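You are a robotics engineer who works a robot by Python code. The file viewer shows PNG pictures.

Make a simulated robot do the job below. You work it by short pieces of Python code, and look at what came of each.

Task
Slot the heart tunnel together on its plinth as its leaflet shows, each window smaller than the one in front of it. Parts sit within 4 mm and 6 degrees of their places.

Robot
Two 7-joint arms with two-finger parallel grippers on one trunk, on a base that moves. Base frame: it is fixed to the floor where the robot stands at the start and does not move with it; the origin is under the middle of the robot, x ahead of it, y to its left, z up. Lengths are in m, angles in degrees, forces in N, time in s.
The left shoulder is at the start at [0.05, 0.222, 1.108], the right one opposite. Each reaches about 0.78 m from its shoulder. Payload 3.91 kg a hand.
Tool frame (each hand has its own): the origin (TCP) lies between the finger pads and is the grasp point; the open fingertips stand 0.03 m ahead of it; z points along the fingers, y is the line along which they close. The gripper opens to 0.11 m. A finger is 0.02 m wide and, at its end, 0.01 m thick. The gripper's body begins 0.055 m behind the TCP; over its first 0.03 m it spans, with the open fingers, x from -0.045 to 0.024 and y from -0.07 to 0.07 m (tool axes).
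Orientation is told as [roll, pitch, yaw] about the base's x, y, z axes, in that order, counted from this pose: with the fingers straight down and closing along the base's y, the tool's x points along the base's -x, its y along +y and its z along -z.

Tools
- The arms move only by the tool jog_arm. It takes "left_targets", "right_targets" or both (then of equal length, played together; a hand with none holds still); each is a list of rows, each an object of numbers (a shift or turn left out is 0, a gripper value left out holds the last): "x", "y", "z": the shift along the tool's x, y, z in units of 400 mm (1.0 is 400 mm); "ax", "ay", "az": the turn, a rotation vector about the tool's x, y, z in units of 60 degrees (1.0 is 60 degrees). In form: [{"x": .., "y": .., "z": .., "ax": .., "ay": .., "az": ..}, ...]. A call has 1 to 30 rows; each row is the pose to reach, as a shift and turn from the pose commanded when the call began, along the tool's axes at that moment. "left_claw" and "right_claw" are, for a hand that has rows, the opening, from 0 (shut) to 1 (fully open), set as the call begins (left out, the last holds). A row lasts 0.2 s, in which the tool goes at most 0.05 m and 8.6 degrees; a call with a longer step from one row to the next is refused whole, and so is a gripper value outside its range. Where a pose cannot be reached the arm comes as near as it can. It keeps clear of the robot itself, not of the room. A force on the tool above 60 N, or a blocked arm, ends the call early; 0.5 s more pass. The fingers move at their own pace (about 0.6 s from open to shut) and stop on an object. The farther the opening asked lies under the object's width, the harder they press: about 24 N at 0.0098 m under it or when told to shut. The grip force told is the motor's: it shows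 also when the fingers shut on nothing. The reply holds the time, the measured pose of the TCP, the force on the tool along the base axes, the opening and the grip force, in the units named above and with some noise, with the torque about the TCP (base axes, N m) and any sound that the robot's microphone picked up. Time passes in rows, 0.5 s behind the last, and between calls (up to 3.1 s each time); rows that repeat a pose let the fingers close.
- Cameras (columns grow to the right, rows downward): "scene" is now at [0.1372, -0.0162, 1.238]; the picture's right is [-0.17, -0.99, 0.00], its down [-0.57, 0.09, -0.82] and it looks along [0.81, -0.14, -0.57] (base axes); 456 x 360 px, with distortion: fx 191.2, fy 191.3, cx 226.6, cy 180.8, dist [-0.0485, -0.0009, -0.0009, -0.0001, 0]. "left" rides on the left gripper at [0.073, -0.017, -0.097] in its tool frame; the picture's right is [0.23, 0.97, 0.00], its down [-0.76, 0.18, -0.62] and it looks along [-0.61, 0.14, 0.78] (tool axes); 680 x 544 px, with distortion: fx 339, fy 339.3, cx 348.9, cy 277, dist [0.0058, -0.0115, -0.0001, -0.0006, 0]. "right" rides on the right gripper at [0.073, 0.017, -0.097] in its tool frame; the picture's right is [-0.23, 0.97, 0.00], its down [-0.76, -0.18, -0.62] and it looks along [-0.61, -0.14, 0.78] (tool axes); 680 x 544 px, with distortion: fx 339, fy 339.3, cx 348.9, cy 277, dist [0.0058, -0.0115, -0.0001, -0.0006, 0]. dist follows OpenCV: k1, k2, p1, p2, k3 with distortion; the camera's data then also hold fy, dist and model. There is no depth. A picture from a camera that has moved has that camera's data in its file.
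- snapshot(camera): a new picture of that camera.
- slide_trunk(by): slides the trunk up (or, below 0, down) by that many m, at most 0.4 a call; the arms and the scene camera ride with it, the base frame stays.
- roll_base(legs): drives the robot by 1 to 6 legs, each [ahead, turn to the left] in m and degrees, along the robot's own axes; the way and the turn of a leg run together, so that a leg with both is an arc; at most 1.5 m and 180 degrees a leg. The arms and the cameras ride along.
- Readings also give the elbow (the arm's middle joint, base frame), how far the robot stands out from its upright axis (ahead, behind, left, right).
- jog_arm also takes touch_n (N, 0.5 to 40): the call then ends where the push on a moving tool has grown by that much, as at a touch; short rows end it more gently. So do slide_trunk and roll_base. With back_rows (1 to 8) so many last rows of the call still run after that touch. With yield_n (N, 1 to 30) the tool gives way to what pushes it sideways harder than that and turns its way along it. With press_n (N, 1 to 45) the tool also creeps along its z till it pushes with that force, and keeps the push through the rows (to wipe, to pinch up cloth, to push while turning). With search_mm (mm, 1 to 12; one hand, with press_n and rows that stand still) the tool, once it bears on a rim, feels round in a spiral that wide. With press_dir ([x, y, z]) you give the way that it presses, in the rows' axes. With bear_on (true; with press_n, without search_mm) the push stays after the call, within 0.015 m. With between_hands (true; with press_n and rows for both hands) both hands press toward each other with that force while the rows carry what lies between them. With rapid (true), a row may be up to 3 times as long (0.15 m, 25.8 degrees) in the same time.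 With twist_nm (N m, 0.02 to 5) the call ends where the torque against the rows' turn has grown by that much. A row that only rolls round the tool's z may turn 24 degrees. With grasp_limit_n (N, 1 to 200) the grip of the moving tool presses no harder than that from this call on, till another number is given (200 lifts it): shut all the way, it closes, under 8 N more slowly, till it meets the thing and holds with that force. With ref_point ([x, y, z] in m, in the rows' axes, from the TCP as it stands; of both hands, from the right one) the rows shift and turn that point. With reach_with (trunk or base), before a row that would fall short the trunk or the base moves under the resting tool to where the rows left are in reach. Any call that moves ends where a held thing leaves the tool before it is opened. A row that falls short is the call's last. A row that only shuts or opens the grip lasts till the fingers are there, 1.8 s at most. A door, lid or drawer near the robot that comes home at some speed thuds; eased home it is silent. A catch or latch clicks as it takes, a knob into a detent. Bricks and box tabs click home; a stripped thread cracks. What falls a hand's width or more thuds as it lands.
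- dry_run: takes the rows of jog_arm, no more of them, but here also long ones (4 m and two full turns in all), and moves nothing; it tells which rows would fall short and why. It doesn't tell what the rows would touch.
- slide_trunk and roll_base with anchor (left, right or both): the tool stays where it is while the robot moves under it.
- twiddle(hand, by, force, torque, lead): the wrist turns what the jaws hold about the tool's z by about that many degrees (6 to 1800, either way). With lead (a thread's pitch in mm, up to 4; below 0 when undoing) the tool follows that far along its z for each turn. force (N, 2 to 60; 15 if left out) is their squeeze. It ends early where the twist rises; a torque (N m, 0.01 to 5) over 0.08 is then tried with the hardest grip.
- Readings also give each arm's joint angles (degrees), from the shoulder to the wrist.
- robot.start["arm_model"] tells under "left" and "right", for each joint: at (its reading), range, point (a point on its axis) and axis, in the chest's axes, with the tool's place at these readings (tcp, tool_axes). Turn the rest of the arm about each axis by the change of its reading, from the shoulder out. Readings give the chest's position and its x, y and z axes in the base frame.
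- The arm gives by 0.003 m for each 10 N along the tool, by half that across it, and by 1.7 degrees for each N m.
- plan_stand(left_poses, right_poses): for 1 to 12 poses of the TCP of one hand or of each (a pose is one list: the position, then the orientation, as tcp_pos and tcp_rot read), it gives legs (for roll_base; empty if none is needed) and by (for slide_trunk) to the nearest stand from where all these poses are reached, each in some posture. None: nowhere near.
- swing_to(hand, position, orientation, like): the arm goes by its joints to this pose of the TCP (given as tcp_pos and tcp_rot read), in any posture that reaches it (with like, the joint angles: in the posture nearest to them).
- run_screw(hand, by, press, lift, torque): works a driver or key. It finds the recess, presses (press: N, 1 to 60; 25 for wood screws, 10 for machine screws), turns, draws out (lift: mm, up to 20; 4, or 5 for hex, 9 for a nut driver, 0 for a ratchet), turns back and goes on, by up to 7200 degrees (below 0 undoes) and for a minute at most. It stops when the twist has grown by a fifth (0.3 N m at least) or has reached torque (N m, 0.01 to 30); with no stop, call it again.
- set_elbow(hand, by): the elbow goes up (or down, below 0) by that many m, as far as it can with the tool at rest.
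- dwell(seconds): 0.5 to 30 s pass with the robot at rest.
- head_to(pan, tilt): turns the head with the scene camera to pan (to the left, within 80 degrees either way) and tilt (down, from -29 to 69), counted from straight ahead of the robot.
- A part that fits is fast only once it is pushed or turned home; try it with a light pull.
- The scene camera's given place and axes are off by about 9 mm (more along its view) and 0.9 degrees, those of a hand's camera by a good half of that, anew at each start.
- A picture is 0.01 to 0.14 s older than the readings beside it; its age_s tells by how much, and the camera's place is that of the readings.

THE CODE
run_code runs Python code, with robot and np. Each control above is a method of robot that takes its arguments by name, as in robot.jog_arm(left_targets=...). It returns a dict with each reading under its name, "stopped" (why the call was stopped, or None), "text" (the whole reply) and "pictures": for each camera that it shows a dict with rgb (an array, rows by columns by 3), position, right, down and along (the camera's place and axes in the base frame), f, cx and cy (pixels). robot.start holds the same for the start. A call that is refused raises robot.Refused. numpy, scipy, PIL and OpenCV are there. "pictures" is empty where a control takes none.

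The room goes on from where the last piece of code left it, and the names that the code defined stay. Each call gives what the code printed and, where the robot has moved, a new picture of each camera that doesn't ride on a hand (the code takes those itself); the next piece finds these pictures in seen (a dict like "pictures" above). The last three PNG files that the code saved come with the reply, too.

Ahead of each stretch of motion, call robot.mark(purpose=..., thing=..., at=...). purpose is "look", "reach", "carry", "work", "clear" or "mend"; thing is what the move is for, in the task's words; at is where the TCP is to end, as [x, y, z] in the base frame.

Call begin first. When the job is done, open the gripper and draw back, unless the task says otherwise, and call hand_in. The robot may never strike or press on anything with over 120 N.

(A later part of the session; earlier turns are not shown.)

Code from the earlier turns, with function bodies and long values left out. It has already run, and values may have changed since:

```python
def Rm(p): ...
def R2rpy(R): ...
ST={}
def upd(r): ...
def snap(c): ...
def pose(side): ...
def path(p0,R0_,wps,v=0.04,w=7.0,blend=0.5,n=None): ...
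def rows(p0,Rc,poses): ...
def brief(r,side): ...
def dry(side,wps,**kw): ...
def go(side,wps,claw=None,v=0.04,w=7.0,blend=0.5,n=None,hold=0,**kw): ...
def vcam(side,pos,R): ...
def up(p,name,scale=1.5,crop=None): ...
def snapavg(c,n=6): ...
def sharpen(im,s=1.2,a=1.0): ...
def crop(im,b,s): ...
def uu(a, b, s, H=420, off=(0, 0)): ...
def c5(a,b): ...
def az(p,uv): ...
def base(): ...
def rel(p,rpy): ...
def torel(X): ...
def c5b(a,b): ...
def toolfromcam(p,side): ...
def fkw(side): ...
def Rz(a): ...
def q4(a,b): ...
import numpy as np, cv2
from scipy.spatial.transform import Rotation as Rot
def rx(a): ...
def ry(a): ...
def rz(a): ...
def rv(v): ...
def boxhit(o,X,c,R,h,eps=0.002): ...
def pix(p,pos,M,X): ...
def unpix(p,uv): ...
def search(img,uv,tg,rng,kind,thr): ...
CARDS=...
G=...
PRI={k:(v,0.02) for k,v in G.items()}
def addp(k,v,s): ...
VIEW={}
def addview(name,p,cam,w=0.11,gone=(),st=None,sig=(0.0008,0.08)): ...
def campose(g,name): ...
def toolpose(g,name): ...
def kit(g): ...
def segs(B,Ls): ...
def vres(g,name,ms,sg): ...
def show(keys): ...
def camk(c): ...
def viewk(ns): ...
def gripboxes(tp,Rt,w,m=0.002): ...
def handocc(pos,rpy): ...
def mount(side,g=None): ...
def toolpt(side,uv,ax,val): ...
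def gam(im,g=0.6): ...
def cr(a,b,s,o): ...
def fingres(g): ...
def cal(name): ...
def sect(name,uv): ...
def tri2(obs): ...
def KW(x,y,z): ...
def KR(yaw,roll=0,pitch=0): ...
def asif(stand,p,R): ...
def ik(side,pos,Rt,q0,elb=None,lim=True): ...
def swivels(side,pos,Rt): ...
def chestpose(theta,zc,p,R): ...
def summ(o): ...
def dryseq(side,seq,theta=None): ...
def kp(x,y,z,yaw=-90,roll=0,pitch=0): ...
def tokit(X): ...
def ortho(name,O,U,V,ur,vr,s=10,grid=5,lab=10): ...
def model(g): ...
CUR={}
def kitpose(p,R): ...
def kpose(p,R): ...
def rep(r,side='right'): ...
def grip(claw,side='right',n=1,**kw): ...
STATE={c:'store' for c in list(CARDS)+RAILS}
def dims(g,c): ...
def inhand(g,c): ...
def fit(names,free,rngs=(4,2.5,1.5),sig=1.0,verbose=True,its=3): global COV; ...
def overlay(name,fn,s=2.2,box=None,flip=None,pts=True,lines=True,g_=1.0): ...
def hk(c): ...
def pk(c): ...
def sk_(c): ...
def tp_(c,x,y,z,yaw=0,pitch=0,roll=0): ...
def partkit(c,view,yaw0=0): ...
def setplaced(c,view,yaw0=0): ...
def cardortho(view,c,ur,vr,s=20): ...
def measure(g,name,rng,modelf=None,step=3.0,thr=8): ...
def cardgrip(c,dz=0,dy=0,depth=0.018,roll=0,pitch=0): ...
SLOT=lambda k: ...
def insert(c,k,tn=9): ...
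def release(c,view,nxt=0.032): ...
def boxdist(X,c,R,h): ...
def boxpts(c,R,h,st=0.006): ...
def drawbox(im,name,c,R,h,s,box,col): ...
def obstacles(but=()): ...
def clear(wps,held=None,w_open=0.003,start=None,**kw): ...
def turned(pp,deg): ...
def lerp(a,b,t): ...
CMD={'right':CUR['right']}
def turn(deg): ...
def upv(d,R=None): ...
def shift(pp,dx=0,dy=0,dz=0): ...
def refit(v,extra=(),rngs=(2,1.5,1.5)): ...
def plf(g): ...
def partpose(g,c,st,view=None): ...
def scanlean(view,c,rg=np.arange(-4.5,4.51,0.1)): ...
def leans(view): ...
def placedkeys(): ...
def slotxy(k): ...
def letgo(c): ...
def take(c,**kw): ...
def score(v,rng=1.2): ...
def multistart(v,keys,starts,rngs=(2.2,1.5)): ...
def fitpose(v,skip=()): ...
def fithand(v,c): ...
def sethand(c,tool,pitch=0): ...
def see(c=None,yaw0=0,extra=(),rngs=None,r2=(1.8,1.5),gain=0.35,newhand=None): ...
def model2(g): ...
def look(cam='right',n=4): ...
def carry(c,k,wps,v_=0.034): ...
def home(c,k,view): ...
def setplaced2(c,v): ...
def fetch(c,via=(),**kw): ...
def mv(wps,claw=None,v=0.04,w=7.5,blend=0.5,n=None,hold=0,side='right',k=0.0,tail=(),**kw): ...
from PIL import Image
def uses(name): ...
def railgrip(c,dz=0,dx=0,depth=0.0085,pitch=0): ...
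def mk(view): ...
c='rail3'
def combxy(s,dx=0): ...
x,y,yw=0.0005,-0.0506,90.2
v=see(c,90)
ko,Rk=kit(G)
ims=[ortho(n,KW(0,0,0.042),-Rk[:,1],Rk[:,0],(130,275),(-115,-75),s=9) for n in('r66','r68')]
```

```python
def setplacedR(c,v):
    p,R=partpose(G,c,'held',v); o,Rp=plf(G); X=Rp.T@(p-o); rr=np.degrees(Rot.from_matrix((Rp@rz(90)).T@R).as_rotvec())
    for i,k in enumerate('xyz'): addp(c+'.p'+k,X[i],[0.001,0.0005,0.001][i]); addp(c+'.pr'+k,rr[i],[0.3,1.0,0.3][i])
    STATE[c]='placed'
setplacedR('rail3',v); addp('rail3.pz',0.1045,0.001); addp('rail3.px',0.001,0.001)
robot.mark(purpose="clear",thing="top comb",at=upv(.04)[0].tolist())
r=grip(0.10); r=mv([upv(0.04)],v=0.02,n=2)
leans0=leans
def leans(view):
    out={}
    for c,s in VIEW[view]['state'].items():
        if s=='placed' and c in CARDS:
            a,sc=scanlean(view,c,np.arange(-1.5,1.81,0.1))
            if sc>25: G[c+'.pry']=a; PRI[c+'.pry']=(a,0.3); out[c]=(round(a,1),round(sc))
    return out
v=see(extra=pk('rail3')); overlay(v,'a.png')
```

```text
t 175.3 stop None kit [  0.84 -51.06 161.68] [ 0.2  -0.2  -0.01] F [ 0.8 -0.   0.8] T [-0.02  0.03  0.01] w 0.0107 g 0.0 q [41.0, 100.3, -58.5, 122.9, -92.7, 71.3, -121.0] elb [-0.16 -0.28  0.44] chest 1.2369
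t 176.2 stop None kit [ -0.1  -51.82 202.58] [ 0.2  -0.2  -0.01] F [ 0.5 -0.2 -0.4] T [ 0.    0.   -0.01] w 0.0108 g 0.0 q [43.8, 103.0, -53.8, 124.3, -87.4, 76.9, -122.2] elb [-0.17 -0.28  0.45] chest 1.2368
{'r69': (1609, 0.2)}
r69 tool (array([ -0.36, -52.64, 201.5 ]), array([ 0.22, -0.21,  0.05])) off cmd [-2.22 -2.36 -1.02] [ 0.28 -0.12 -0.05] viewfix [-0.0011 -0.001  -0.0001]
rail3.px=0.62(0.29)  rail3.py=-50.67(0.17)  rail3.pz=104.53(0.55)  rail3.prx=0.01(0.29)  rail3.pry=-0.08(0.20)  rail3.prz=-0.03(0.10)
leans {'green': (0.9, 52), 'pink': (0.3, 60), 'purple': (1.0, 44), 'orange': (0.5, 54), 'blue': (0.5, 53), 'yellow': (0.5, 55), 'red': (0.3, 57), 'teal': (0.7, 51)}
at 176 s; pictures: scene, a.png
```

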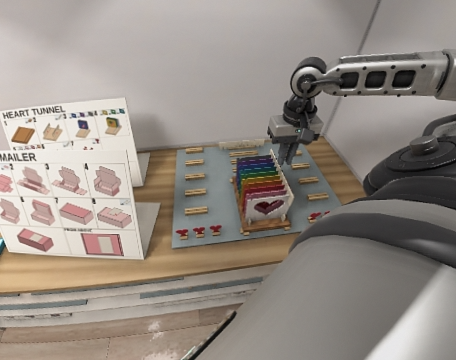

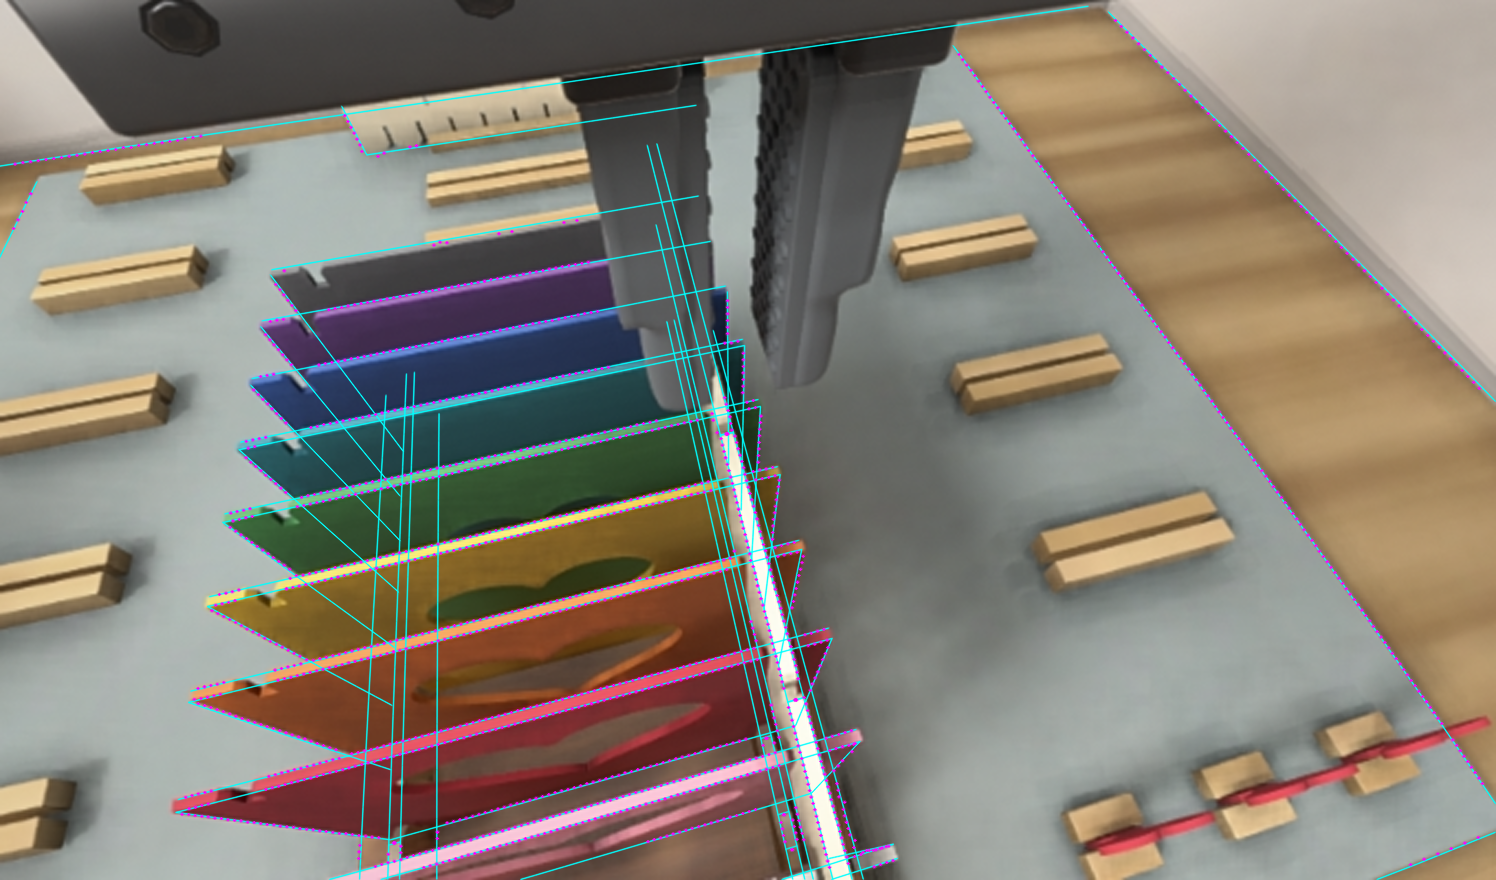

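```python
for k in pk('rail3'): addp(k,G[k],PRI[k][1])
print(ST['stands out'],ST['robot x, y, heading'])
seq=[kp(0.15,0.05,0.2,-60),railgrip('rail4',0.05,-0.012,pitch=-1.8),railgrip('rail4',0.0,-0.006,pitch=-1.8),railgrip('rail4',0,0.002,pitch=-1.8),railgrip('rail4',0.03,0.002,pitch=-1.8)]
for th in (33.8,40,45,48,52,55):
    print(th,end=' '); dryseq('right',seq,theta=th)
print(kpose(*railgrip('rail4',pitch=-1.8)))
clear([railgrip('rail4',0.0,-0.006,pitch=-1.8),railgrip('rail4',0,0.0,pitch=-1.8)],w_open=0.02,start=railgrip('rail4',0.05,-0.012,pitch=-1.8))
# wall position: rectify the wall's foot
ims=[ortho(n,KW(0,0,-0.002),-kit(G)[1][:,1],kit(G)[1][:,0],(-60,80),(300,365),s=7) for n in('r64','r65')]
Image.fromarray(np.vstack(ims)).save('a.png')
```

```text
[0.402, 0.293, 0.516, 0.579] [0.1807, 0.0055, 36.4]
33.8 right hand would fall short: row 2, 3, 4, 5 (row 2: the arm is stretched; short by 0.005 m and 1.0 degrees; no clear posture reaches the last pose from here; it does with the base 0.1 m ahead and 0.0 to the left; it does with the tool turned by [1.0, -30.0, 0.0] degrees about the base axes; with reach_with the robot looks for a place from which the rows are in reach)
40 right hand would fall short: row 3, 4, 5 (row 3: the arm is stretched; short by 0.014 m and 0.0 degrees; the last pose is in reach with the trunk moved by -0.05 m; with reach_with the robot looks for a place from which the rows are in reach)
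45 every row is in reach
48 every row is in reach
52 every row is in reach
55 every row is in reach
(array([288.5 ,  -0.88,  57.47]), array([ -0. ,  -1.8, -90. ]))
3 rows; near: {'body-wall': (3.3, 2), 'fing-rail4': (4.2, 2), 'cam-wall': (22.0, 2)}
at 176 s; pictures: scene, a.png
```

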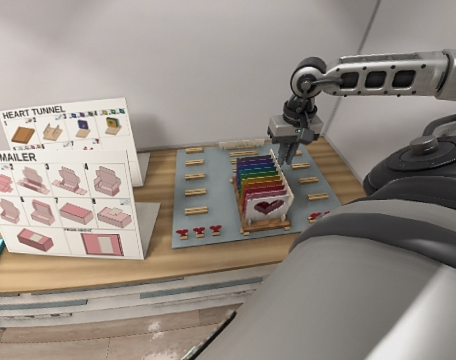

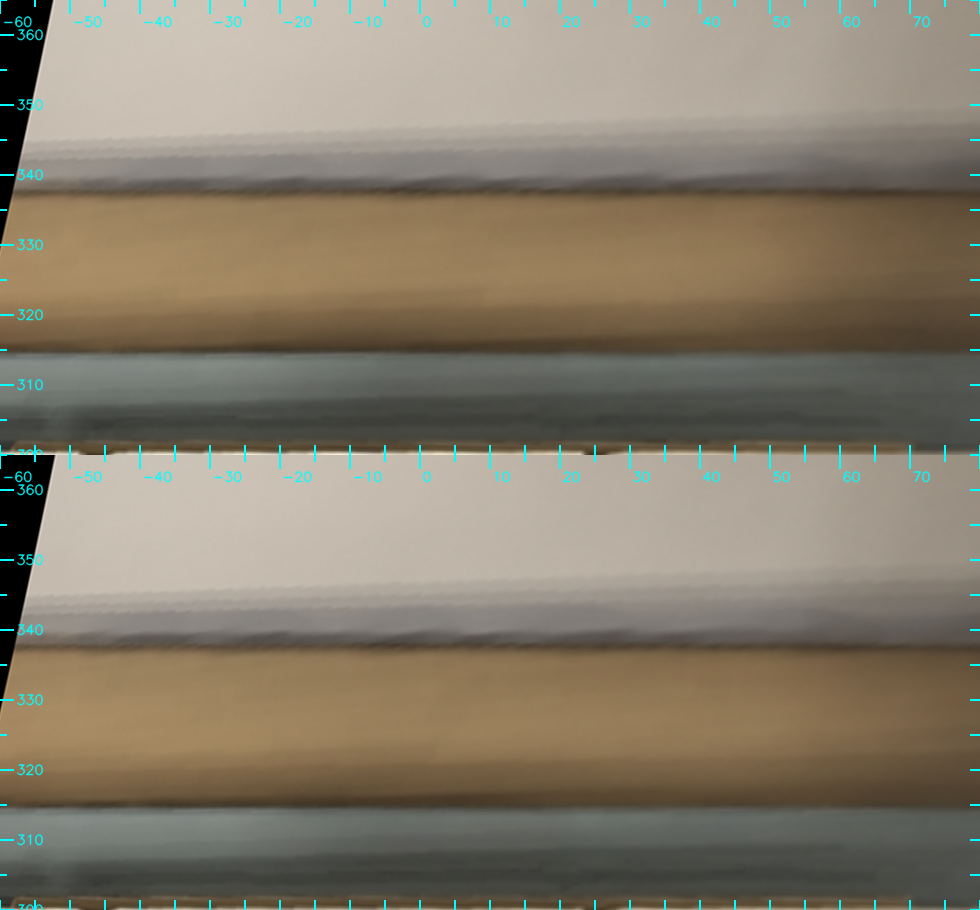

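```python
print(kpose(*turned(CUR['right'],18)))
clear([turned(CUR['right'],a) for a in(6,12,18)],w_open=0.011)
robot.mark(purpose="reach",thing="top comb",at=railgrip('rail4',pitch=-1.8)[0].tolist())
r=turn(18)
v=see(); overlay(v,'a.png')
```

```text
(array([ 35.12, 101.53, 201.5 ]), array([ 0.27, -0.13, 18.05]))
6 rows; near: {}
t 177.9 stop None kit [ 35.64 106.11 202.18] [ 0.25 -0.13 18.49] F [-0.4 -0.6 -0.5] T [ 0.02 -0.    0.02] w 0.0108 g 0.0 q [43.8, 103.1, -53.8, 124.3, -87.4, 76.9, -122.2] elb [-0.05 -0.16  0.45] chest 1.2368
[0.1778, 0.005, 54.5] [0.402, 0.293, 0.516, 0.579]
{'r70': (1285, 0.21)}
r70 tool (array([ 36.76, 106.12, 201.93]), array([ 0.22, -0.03, 18.5 ])) off cmd [ 1.12  0.   -0.25] [-0.03  0.1   0.01] viewfix [ 0.0012 -0.001   0.0002]
leans {'green': (1.7, 59), 'purple': (1.8, 30), 'orange': (1.1, 60), 'blue': (1.2, 46), 'yellow': (1.2, 60), 'teal': (1.5, 53)}
at 178 s; pictures: scene, a.png
```

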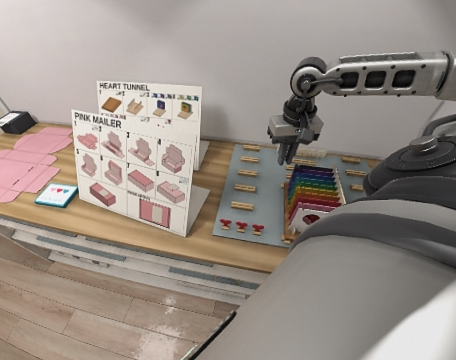

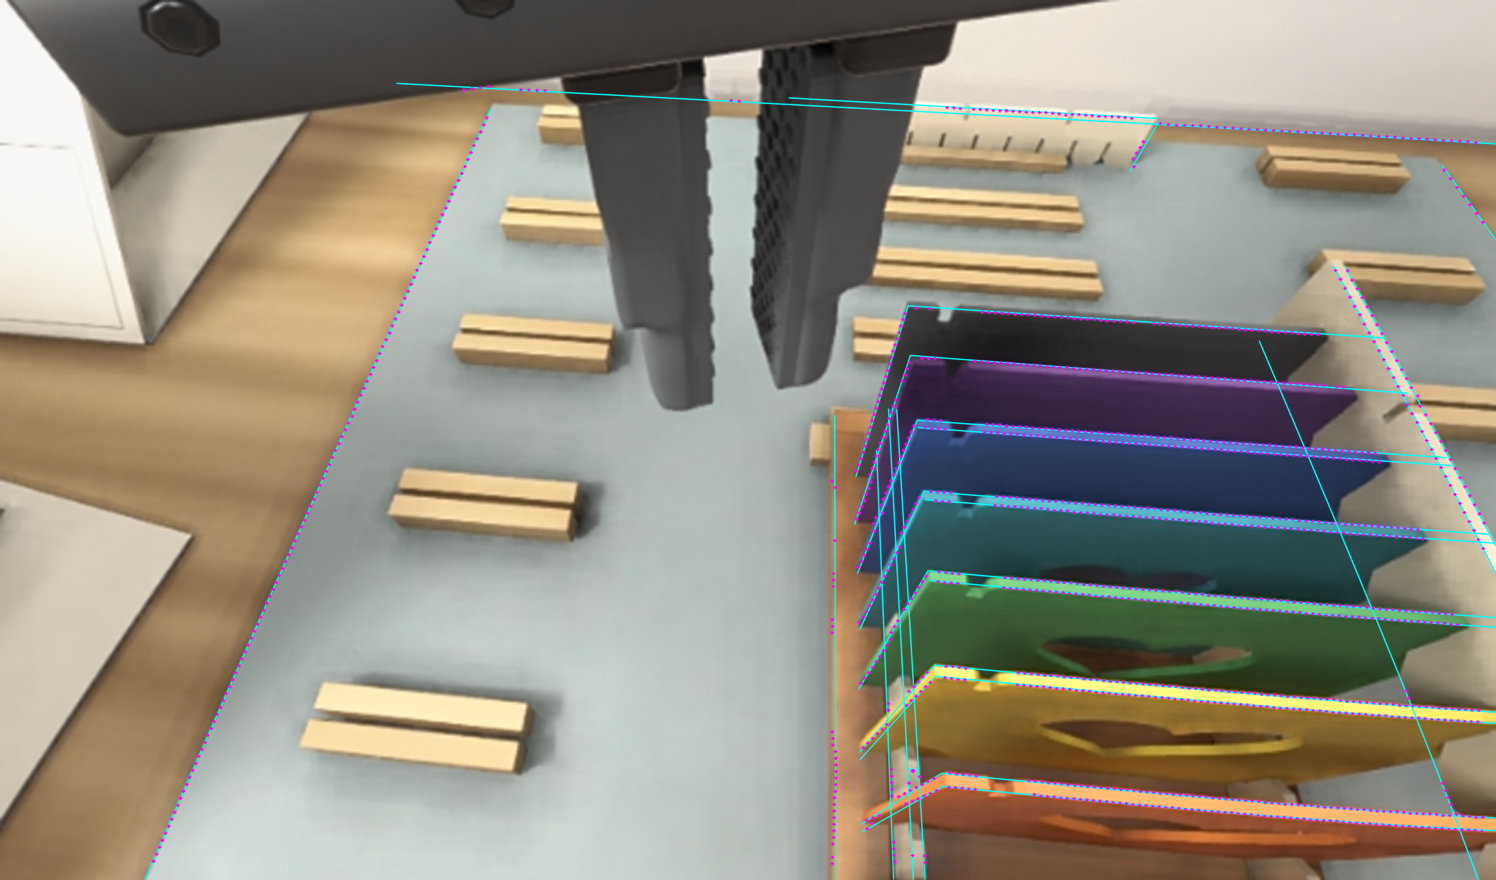

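```python
c='rail4'
wps=[kp(0.16,0.062,0.195,-38),railgrip(c,0.055,-0.022,pitch=-1.8),railgrip(c,0.02,-0.008,pitch=-1.8),railgrip(c,0.0,-0.007,pitch=-1.8)]
clear(wps,w_open=0.041,v=0.036,w=8.2,blend=0.6)
r=mv(wps,claw=0.37,v=0.036,w=8.2,blend=0.6,hold=1)
v=see(extra=['rail4.tilt']); overlay(v,'a.png')
```

```text
17 rows; near: {'body-wall': (10.3, 16), 'fing-rail4': (11.3, 16)}
t 181.7 stop None kit [280.23  -0.54  55.68] [ -0.    -1.6  -90.01] F [ 0.8  0.6 -0.4] T [ 0.    0.03 -0.02] w 0.0407 g 0.0 q [42.5, 69.5, -52.5, 38.1, -93.5, 71.8, -74.0] elb [ 0.   -0.06  0.33] chest 1.2368
{'r71': (373, 0.19)}
r71 tool (array([280.52,  -1.12,  56.06]), array([  0.15,  -1.68, -90.04])) off cmd [-0.99 -0.25 -1.41] [ 0.15  0.12 -0.04] viewfix [-0.0006 -0.002  -0.0003]
rail4.tilt=-0.60(0.41)
at 182 s; pictures: scene, a.png
```

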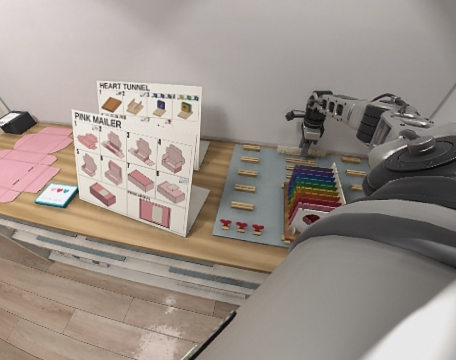

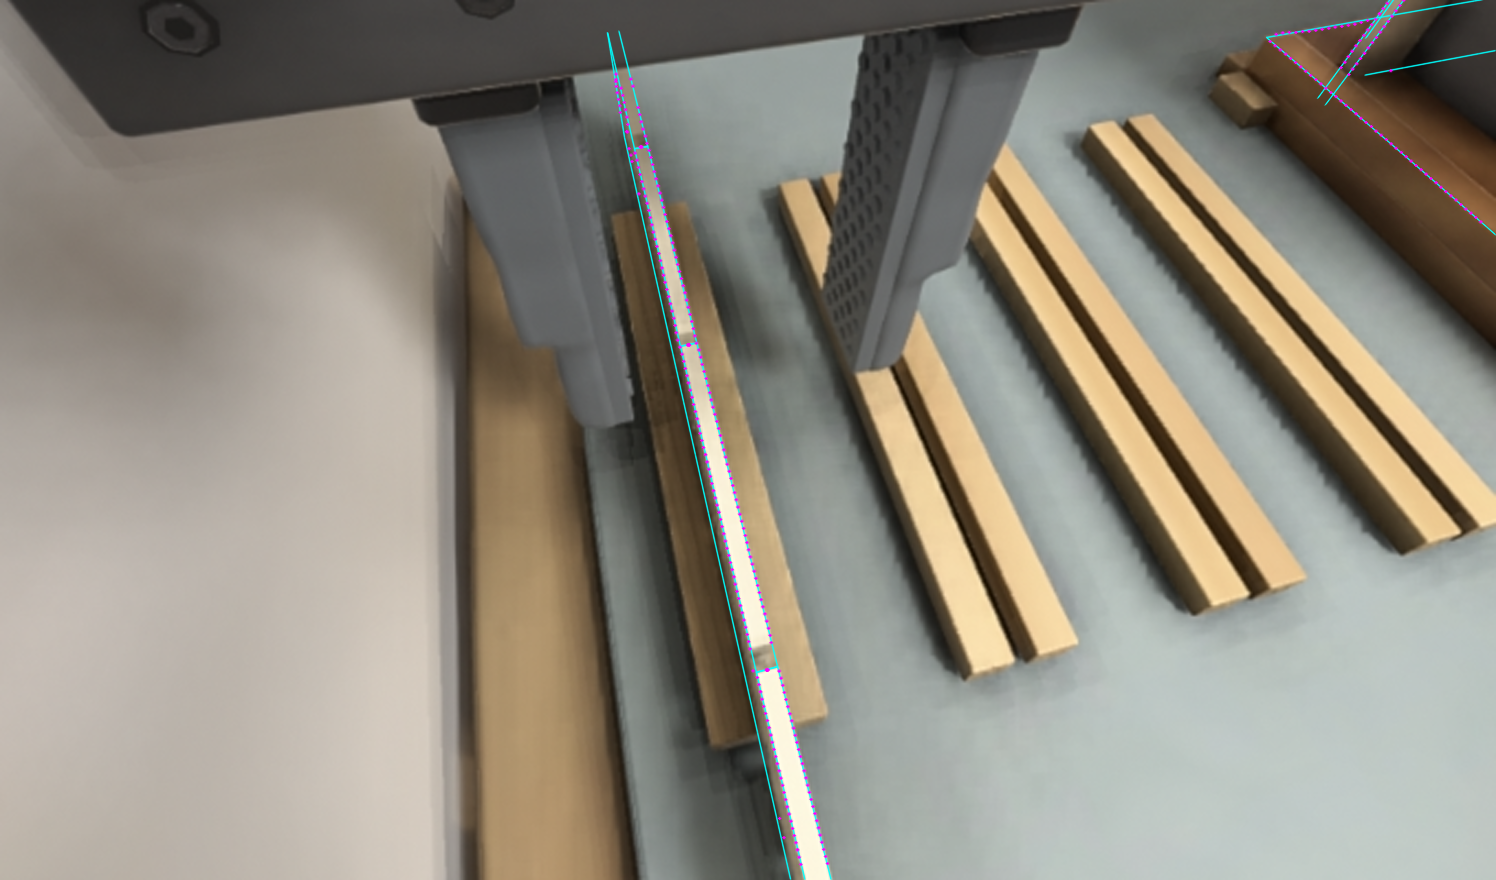

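```python
r=mv([railgrip(c,0.0,-0.0003,pitch=-1.8)],claw=0.18,n=3,k=0.6,touch_n=6)
v=see(); overlay(v,'a.png')
```

```text
t 182.7 stop None kit [289.03  -0.64  58.08] [ -0.1   -1.6  -90.01] F [ 0.1  0.9 -0.8] T [-0.01  0.01 -0.03] w 0.0197 g 0.1 q [46.1, 66.8, -52.7, 32.5, -95.5, 72.8, -76.8] elb [ 0.01 -0.04  0.33] chest 1.2368
{'r72': (319, 0.18)}
r72 tool (array([288.09,  -0.05,  57.36]), array([  0.16,  -1.65, -90.08])) off cmd [-0.5   0.73 -0.67] [ 0.22  0.19 -0.1 ] viewfix [-0.0012  0.0003 -0.001 ]
at 183 s; pictures: scene, a.png
```

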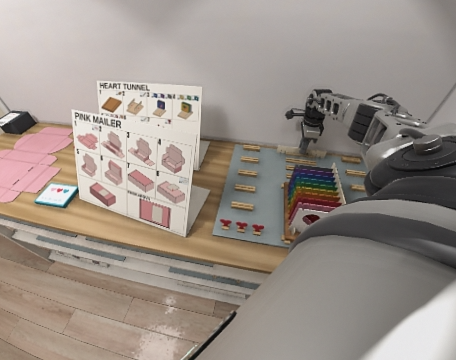

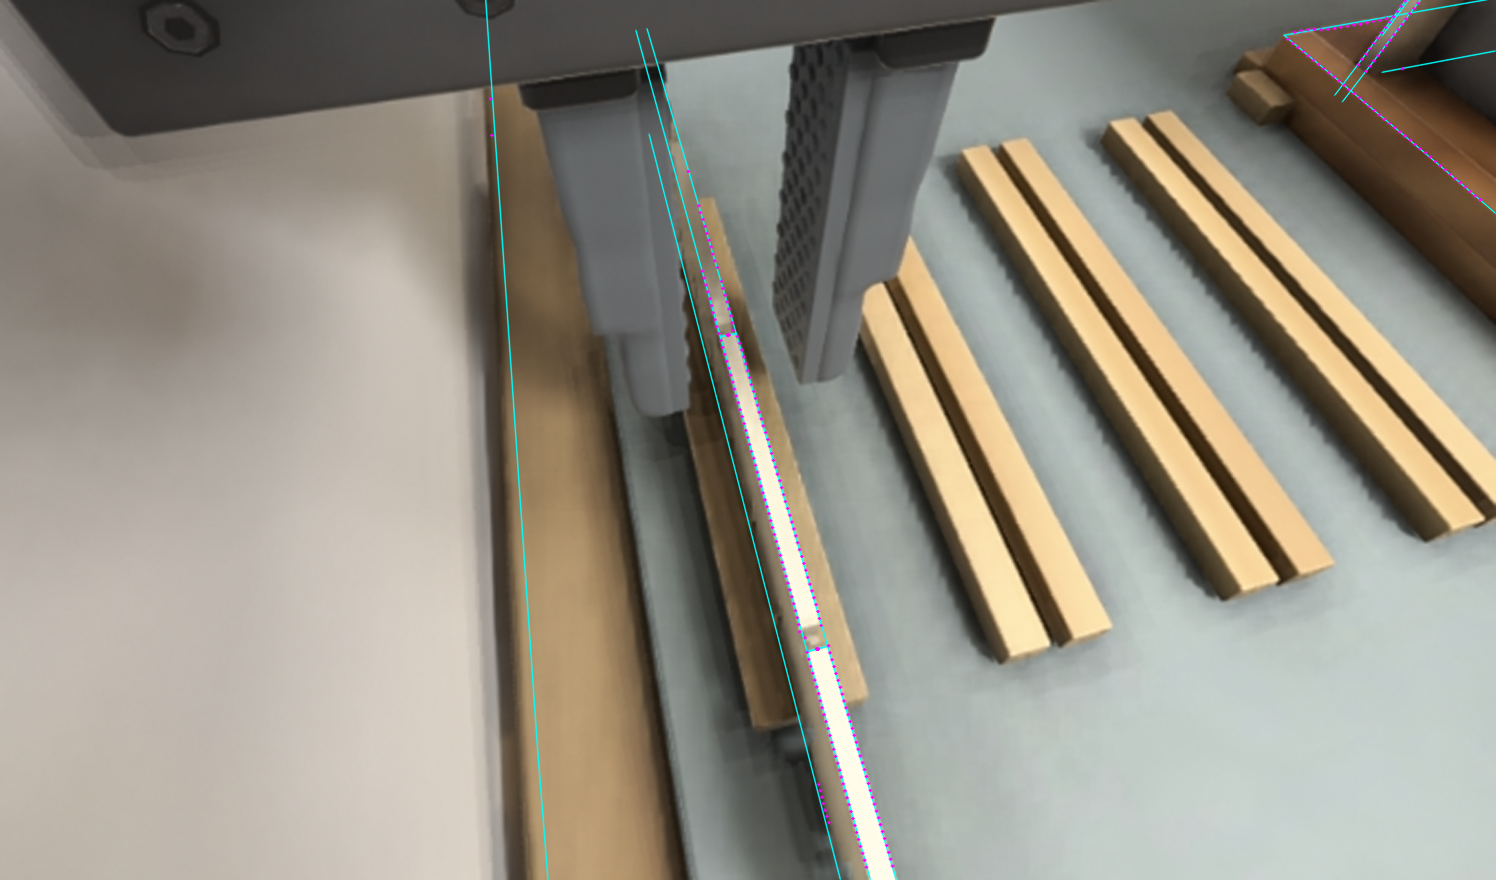

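```python
r=grip(0.0)
sethand(c,CUR['right'],-1.7); v=see(c,rngs=(2.5,2),r2=(2.5,1.5),newhand=-1.7); overlay(v,'a.png')
x,y,yw=0.0010,0.0514,90.2; p,a=partkit(c,v); x0,y0=p[0]/1000,p[1]/1000
wps=[tp_(c,x0-0.0006,y0,.016,0,-1.8),tp_(c,x0-0.010,y0,.040,0,-1.8),tp_(c,0.245,0.008,.085,8),tp_(c,0.19,0.022,.156,42),tp_(c,0.04,0.047,.160,84),tp_(c,x,y,.148,yw),tp_(c,x,y,.137,yw)]
clear(wps,c,v=0.03,w=8,blend=0.6)
p0,Rc=CMD['right']; ps=path(p0,Rc,wps,0.03,8,0.6,None)+[tp_(c,x,y,.10,yw)]
print(robot.dry_run(right_targets=rows(p0,Rc,ps))['text']); print([np.round(tokit(q[0])*1000,1).tolist() for q in ps[:5]])
```

```text
t 183.2 stop None kit [288.87   0.16  57.88] [  0.1   -2.2  -90.01] F [0.7 0.3 0. ] T [-0.05  0.02 -0.03] w 0.0029 g 24.0 q [45.6, 67.1, -52.7, 33.2, -95.3, 72.3, -76.4] elb [ 0.01 -0.04  0.33] chest 1.2368
{'r73': (273, 0.12)}
r73 tool (array([287.77,  -0.08,  56.35]), array([  0.21,  -2.02, -89.99])) off cmd [-0.64  0.44 -1.45] [ 0.19 -0.24  0.02] viewfix [-0.0014 -0.0005  0.0003]
rail4.hx=-1.05(0.20)  rail4.hy=-0.32(0.19)  rail4.hz=56.44(0.48)  rail4.hrx=-0.20(0.20)  rail4.hry=0.37(0.25)  rail4.hrz=0.05(0.09)
rail4 (array([289.44,  -0.92,  -0.07]), array([ 0.01, -1.65,  0.05]))
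17 rows; near: {'body-wall': (4.4, 0), 'part-white': (6.4, 16), 'part-grey': (6.6, 16), 'part-teal': (6.7, 16), 'part-green': (6.8, 16), 'part-orange': (6.9, 16), 'part-blue': (6.9, 16), 'part-yellow': (6.9, 16), 'part-pink': (7.1, 16), 'part-purple': (7.3, 16), 'part-red': (7.4, 16), 'cam-wall': (23.2, 0)}
every row is in reach
[[285.8, -0.2, 71.8], [274.6, 1.1, 98.8], [258.2, 5.2, 123.1], [242.3, 9.4, 144.6], [229.0, 12.8, 161.8]]
at 183 s; pictures: scene, a.png
```

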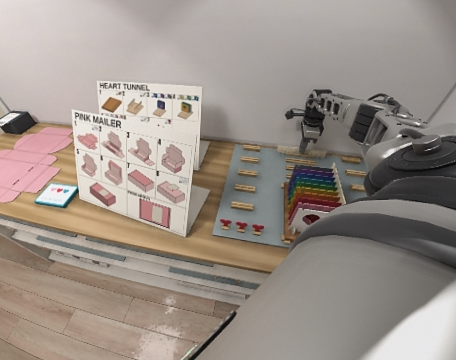

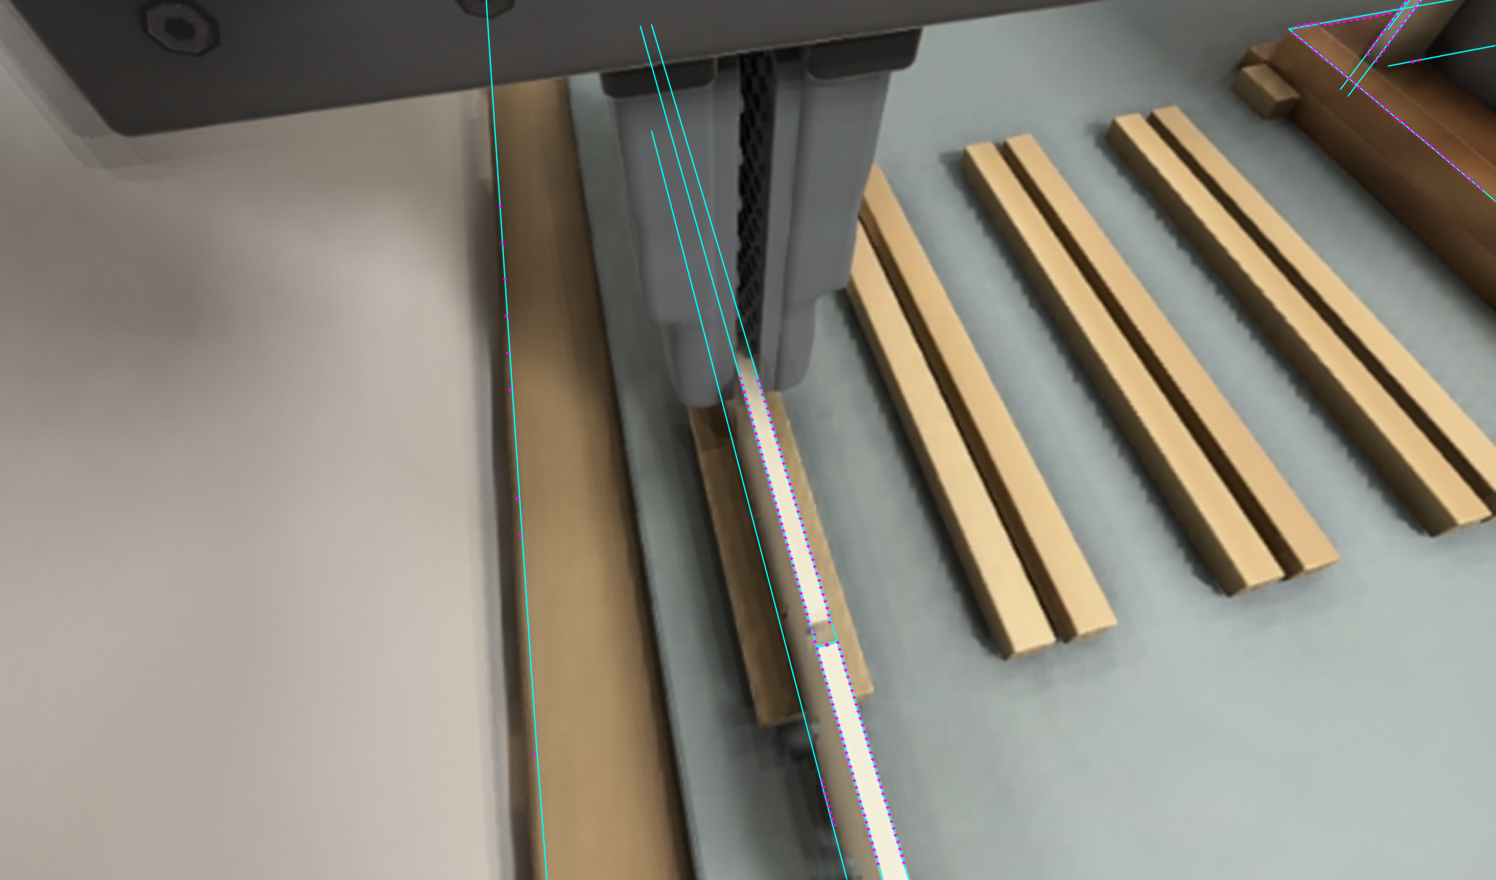

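```python
wps=[tp_(c,x0-0.0006,y0,.030,0,-1.7),tp_(c,0.262,0.005,.075,4,-1),tp_(c,0.19,0.022,.156,42),tp_(c,0.04,0.047,.160,84),tp_(c,x,y,.148,yw),tp_(c,x,y,.137,yw)]
clear(wps,c,v=0.03,w=8,blend=0.5)
robot.mark(purpose="carry",thing="top comb",at=tp_(c,x,y,0.104,yw)[0].tolist())
r=mv(wps,v=0.03,w=8,blend=0.5,hold=1)
v=see(c,90,extra=['rail3.px']); overlay(v,'a.png')
o,Rp=plf(G)
im=ortho(v,o+np.array([0,0,.1302]),Rp[:,0],Rp[:,1],(-95,100),(-66,68),s=7,grid=0)
for k in range(1,11):
    X=int((SLOT(k)*1000+95)*7); im[:25,X:X+1]=(255,255,255); im[300:330,X:X+1]=(255,255,255); im[600:630,X:X+1]=(255,255,255)
for yy in(51,-51): Y=int((68-yy)*7); im[Y:Y+1,::4]=(255,255,255)
Image.fromarray(im).save('b.png')
```

```text
16 rows; near: {'body-wall': (4.2, 0), 'part-white': (6.4, 15), 'part-grey': (6.6, 15), 'part-teal': (6.7, 15), 'part-green': (6.8, 15), 'part-orange': (6.9, 15), 'part-blue': (6.9, 15), 'part-yellow': (6.9, 15), 'part-pink': (7.1, 15), 'part-purple': (7.3, 15), 'part-red': (7.4, 15), 'cam-wall': (23.1, 0)}
t 186.8 stop None kit [  0.26  52.47 194.28] [-0.    0.3   0.39] F [-0.6  0.4 -0.4] T [ 0.03 -0.02  0.01] w 0.0029 g 23.9 q [46.3, 117.1, -65.0, 133.2, -86.1, 66.5, -108.8] elb [-0.1  -0.19  0.5 ] chest 1.2369
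{'r74': (1893, 0.17)}
r74 tool (array([  0.4 ,  52.67, 194.13]), array([0.01, 0.36, 0.44])) off cmd [0.25 1.31 0.69] [-0.36  0.16  0.29] viewfix [-0.0014 -0.0006 -0.0002]
rail4.hx=-1.06(0.20)  rail4.hy=-0.24(0.12)  rail4.hz=56.43(0.48)  rail4.hrx=-0.20(0.20)  rail4.hry=0.05(0.14)  rail4.hrz=0.04(0.09)
rail4 (array([  1.11,  52.45, 137.71]), array([-0.04,  0.17,  0.48]))
rail3.px=0.67(0.10)
leans {'green': (0.7, 41), 'pink': (0.1, 55), 'purple': (1.0, 27), 'orange': (0.3, 51), 'blue': (0.2, 30), 'yellow': (0.3, 51), 'white': (0.1, 54), 'red': (0.1, 51), 'teal': (0.5, 35)}
at 187 s; pictures: scene, a.png, b.png
```

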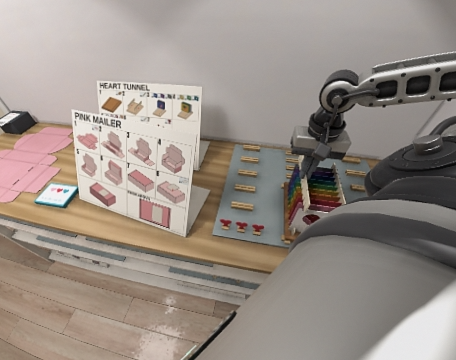

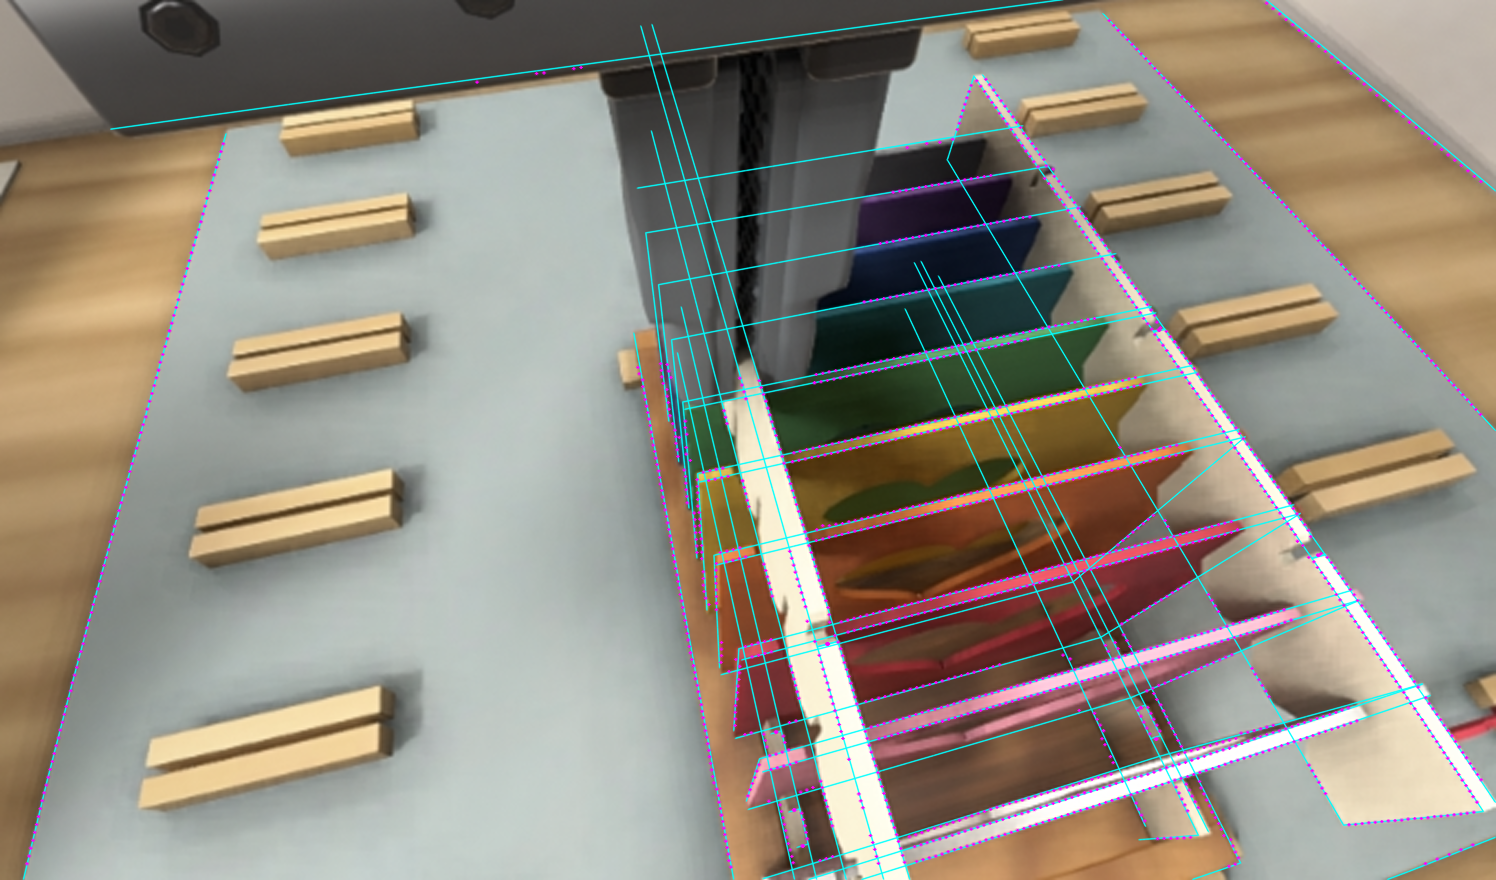

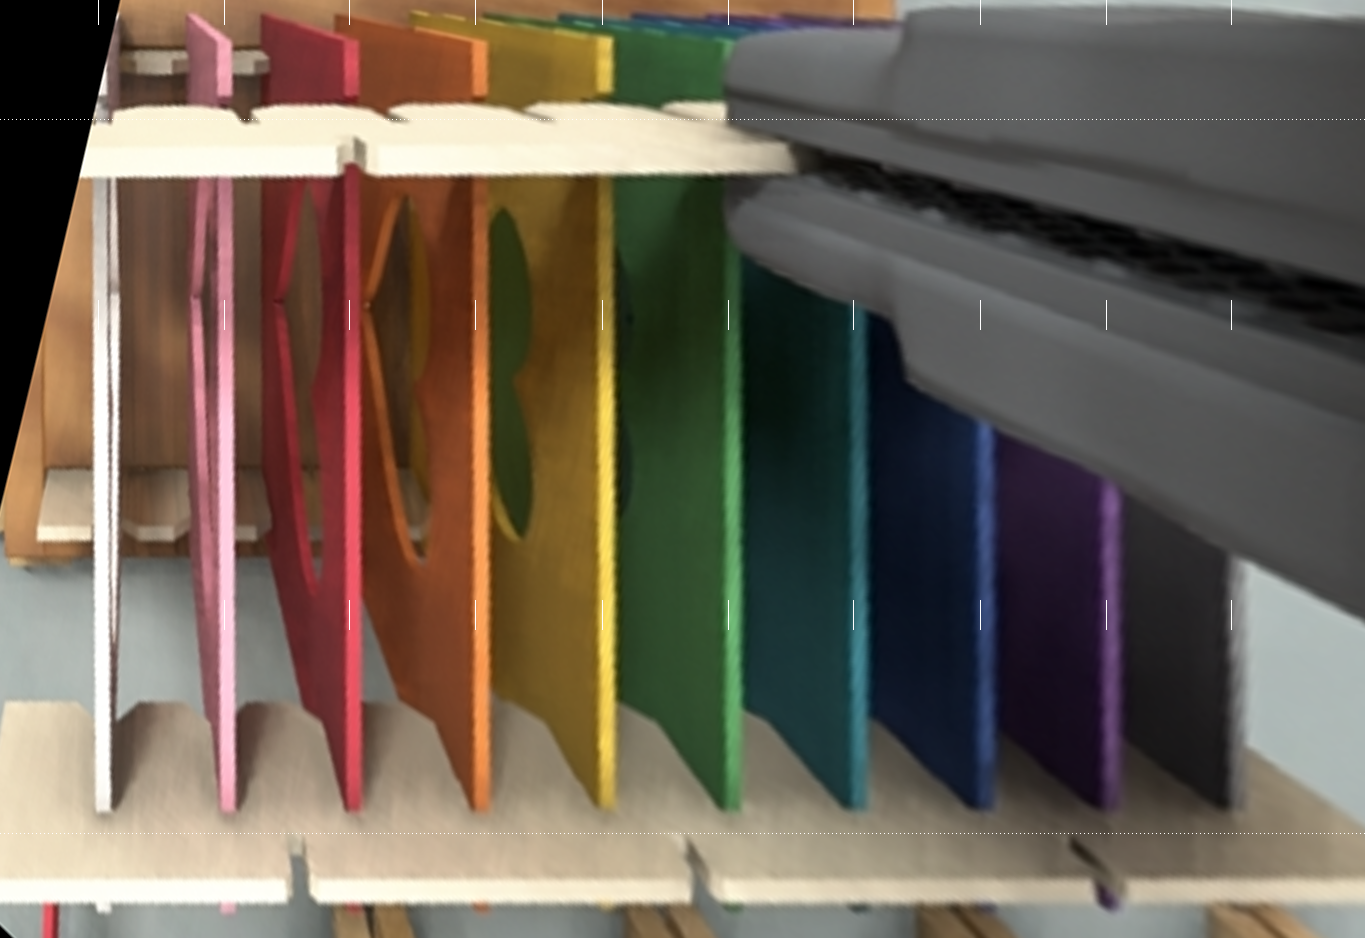

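```python
x,y,yw=0.0006,0.05125,90.15
r=mv([tp_(c,x,y,.134,yw),tp_(c,x,y,.115,yw)],v=0.005,blend=0.3,k=0.6,touch_n=5)
v=see(c,90,extra=['rail3.px'])
```

```text
t 188.7 stop None kit [ -0.57  49.81 172.08] [ 0.1  -0.1  -0.11] F [-0.5 -0.4  0.6] T [-0.02  0.01  0.01] w 0.0029 g 24.1 q [44.3, 115.6, -68.6, 133.1, -90.8, 62.3, -106.4] elb [-0.09 -0.19  0.5 ] chest 1.2369
{'r75': (1954, 0.17)}
r75 tool (array([ -1.09,  51.17, 170.6 ]), array([ 0.05, -0.15, -0.06])) off cmd [-0.75  0.18 -0.56] [-0.13 -0.28 -0.06] viewfix [-0.0017  0.0005 -0.0003]
rail4.hx=-1.07(0.20)  rail4.hy=-0.24(0.13)  rail4.hz=56.39(0.48)  rail4.hrx=-0.19(0.20)  rail4.hry=0.04(0.14)  rail4.hrz=0.04(0.09)
rail4 (array([  0.12,  50.99, 114.22]), array([ 0.01, -0.34, -0.02]))
rail3.px=0.77(0.11)
leans {'green': (0.6, 40), 'pink': (0.3, 54), 'purple': (1.1, 28), 'orange': (0.2, 50), 'blue': (0.1, 30), 'yellow': (0.3, 46), 'white': (0.2, 56), 'red': (0.2, 50), 'teal': (0.4, 33)}
at 189 s; pictures: scene
```

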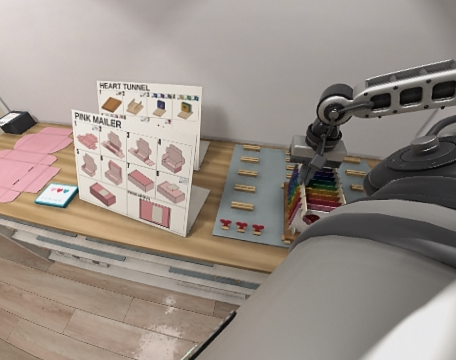

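```python
r=mv([tp_(c,x,y,.1115,yw),tp_(c,x,y,.100,yw)],v=0.004,blend=0.2,k=0.6,touch_n=8)
v=see(c,90,extra=['rail3.px']); overlay(v,'a.png')
```

```text
t 190.5 stop stopped in row 6 (right hand): the force on the tool changed by as much as was asked; the commanded pose now lies on the row's line, as far along as the tool got kit [  0.93  51.84 161.58] [ 0.    0.2  -0.11] F [-0.  -0.1  0.8] T [-0.04 -0.02  0.  ] w 0.0029 g 24.2 q [43.5, 114.3, -69.4, 132.1, -91.6, 61.5, -106.2] elb [-0.09 -0.19  0.49] chest 1.2368
    ["stopped in row 6 (right hand): the force on the tool changed by as much as was asked; the commanded pose now lies on the row's line, as far along as the tool got"]
{'r76': (1888, 0.18)}
r76 tool (array([  0.62,  51.61, 162.06]), array([-0.03,  0.42, -0.04])) off cmd [0.62 0.23 0.27] [-0.13  0.12 -0.17] viewfix [-0.002  -0.0003  0.0017]
rail4.hx=-1.07(0.20)  rail4.hy=-0.17(0.14)  rail4.hz=56.37(0.48)  rail4.hrx=-0.19(0.20)  rail4.hry=0.02(0.15)  rail4.hrz=0.08(0.09)
rail4 (array([  1.27,  51.41, 105.68]), array([-0.05,  0.23,  0.04]))
rail3.px=1.68(0.39)
leans {'green': (1.8, 36), 'pink': (1.3, 55), 'orange': (1.3, 52), 'blue': (1.2, 29), 'yellow': (1.5, 53), 'white': (1.3, 58), 'red': (1.3, 53), 'teal': (1.5, 34)}
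at 190 s; pictures: scene, a.png
```

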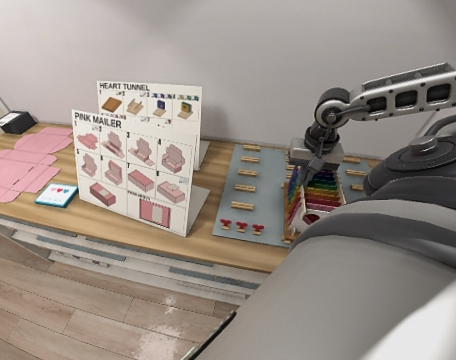

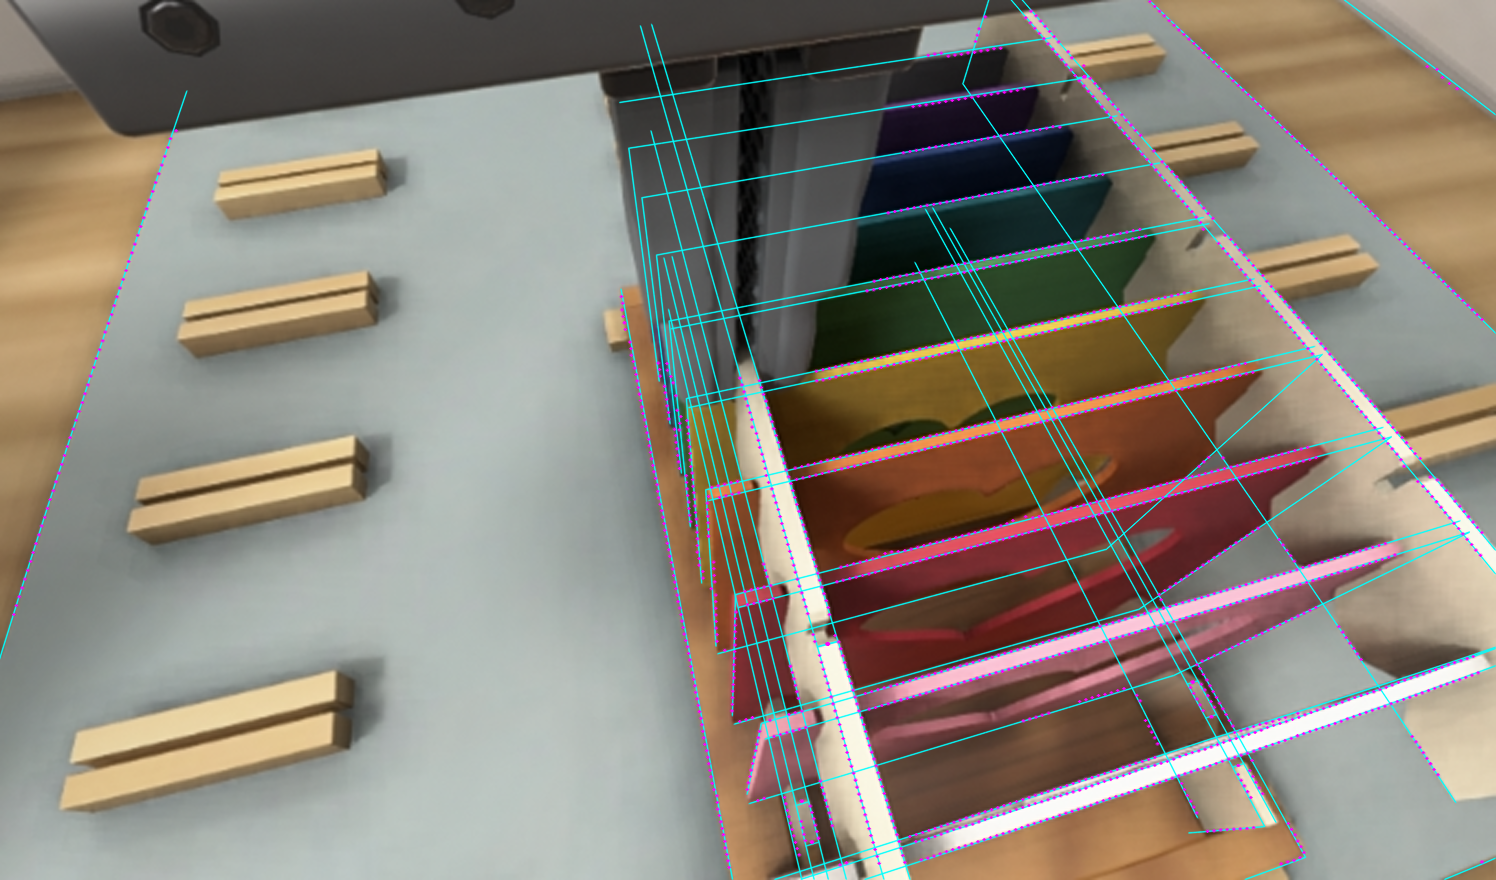

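```python
setplacedR('rail4',v); addp('rail4.pz',0.1045,0.001); addp('rail4.px',0.001,0.0015); addp('rail3.px',0.001,0.0015)
robot.mark(purpose="clear",thing="top comb",at=upv(.04)[0].tolist())
r=grip(0.10); r=mv([upv(0.04)],v=0.02,n=2)
v=look(); fitpose(v,set(CARDS)|{'rail3','rail4'}); print(kpose(*toolpose(G,v)),[round(G[k],4) for k in viewk([v])]); ln=leans(v); print(ln)
fit([v],viewk([v])+pk('rail3')+pk('rail4')+[n+'.pry' for n in ln],rngs=(3,2,1.5)); show(pk('rail3')); show(pk('rail4')); print(kpose(*toolpose(G,v)))
overlay(v,'a.png')
```

```text
t 191.0 stop None kit [  1.04  52.13 161.58] [ 0.    0.1  -0.11] F [0.1 0.7 2.2] T [ 0.02 -0.    0.  ] w 0.0105 g 0.1 q [43.5, 114.3, -69.4, 132.1, -91.7, 61.4, -106.1] elb [-0.09 -0.19  0.49] chest 1.2369
t 191.8 stop None kit [  0.13  51.98 201.58] [-0.1   0.2  -0.11] F [ 0.4  0.1 -0.3] T [-0.01  0.01 -0.02] w 0.0105 g 0.0 q [46.0, 118.3, -63.5, 133.6, -84.6, 67.1, -108.9] elb [-0.1  -0.19  0.51] chest 1.2368
(array([ -0.81,  52.16, 201.66]), array([-0.09,  0.36, -0.07])) [np.float64(-0.0013), np.float64(-0.0006), np.float64(0.0005), np.float64(-0.0813), np.float64(-0.0992), np.float64(-0.0582)]
{'green': (0.5, 40), 'pink': (0.1, 55), 'orange': (0.1, 52), 'blue': (0.0, 28), 'yellow': (0.3, 52), 'white': (0.0, 53), 'red': (0.1, 52), 'teal': (0.3, 35)}
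{'r77': (1997, 0.17)}
rail3.px=0.51(0.11)  rail3.py=-50.55(0.20)  rail3.pz=104.63(0.28)  rail3.prx=0.10(0.16)  rail3.pry=0.15(0.25)  rail3.prz=-0.09(0.13)
rail4.px=-0.15(0.29)  rail4.py=51.58(0.16)  rail4.pz=104.79(0.54)  rail4.prx=0.24(0.29)  rail4.pry=-0.09(0.20)  rail4.prz=-0.10(0.10)
(array([ -0.77,  51.81, 201.62]), array([-0.05,  0.35, -0.01]))
at 192 s; pictures: scene, a.png
```

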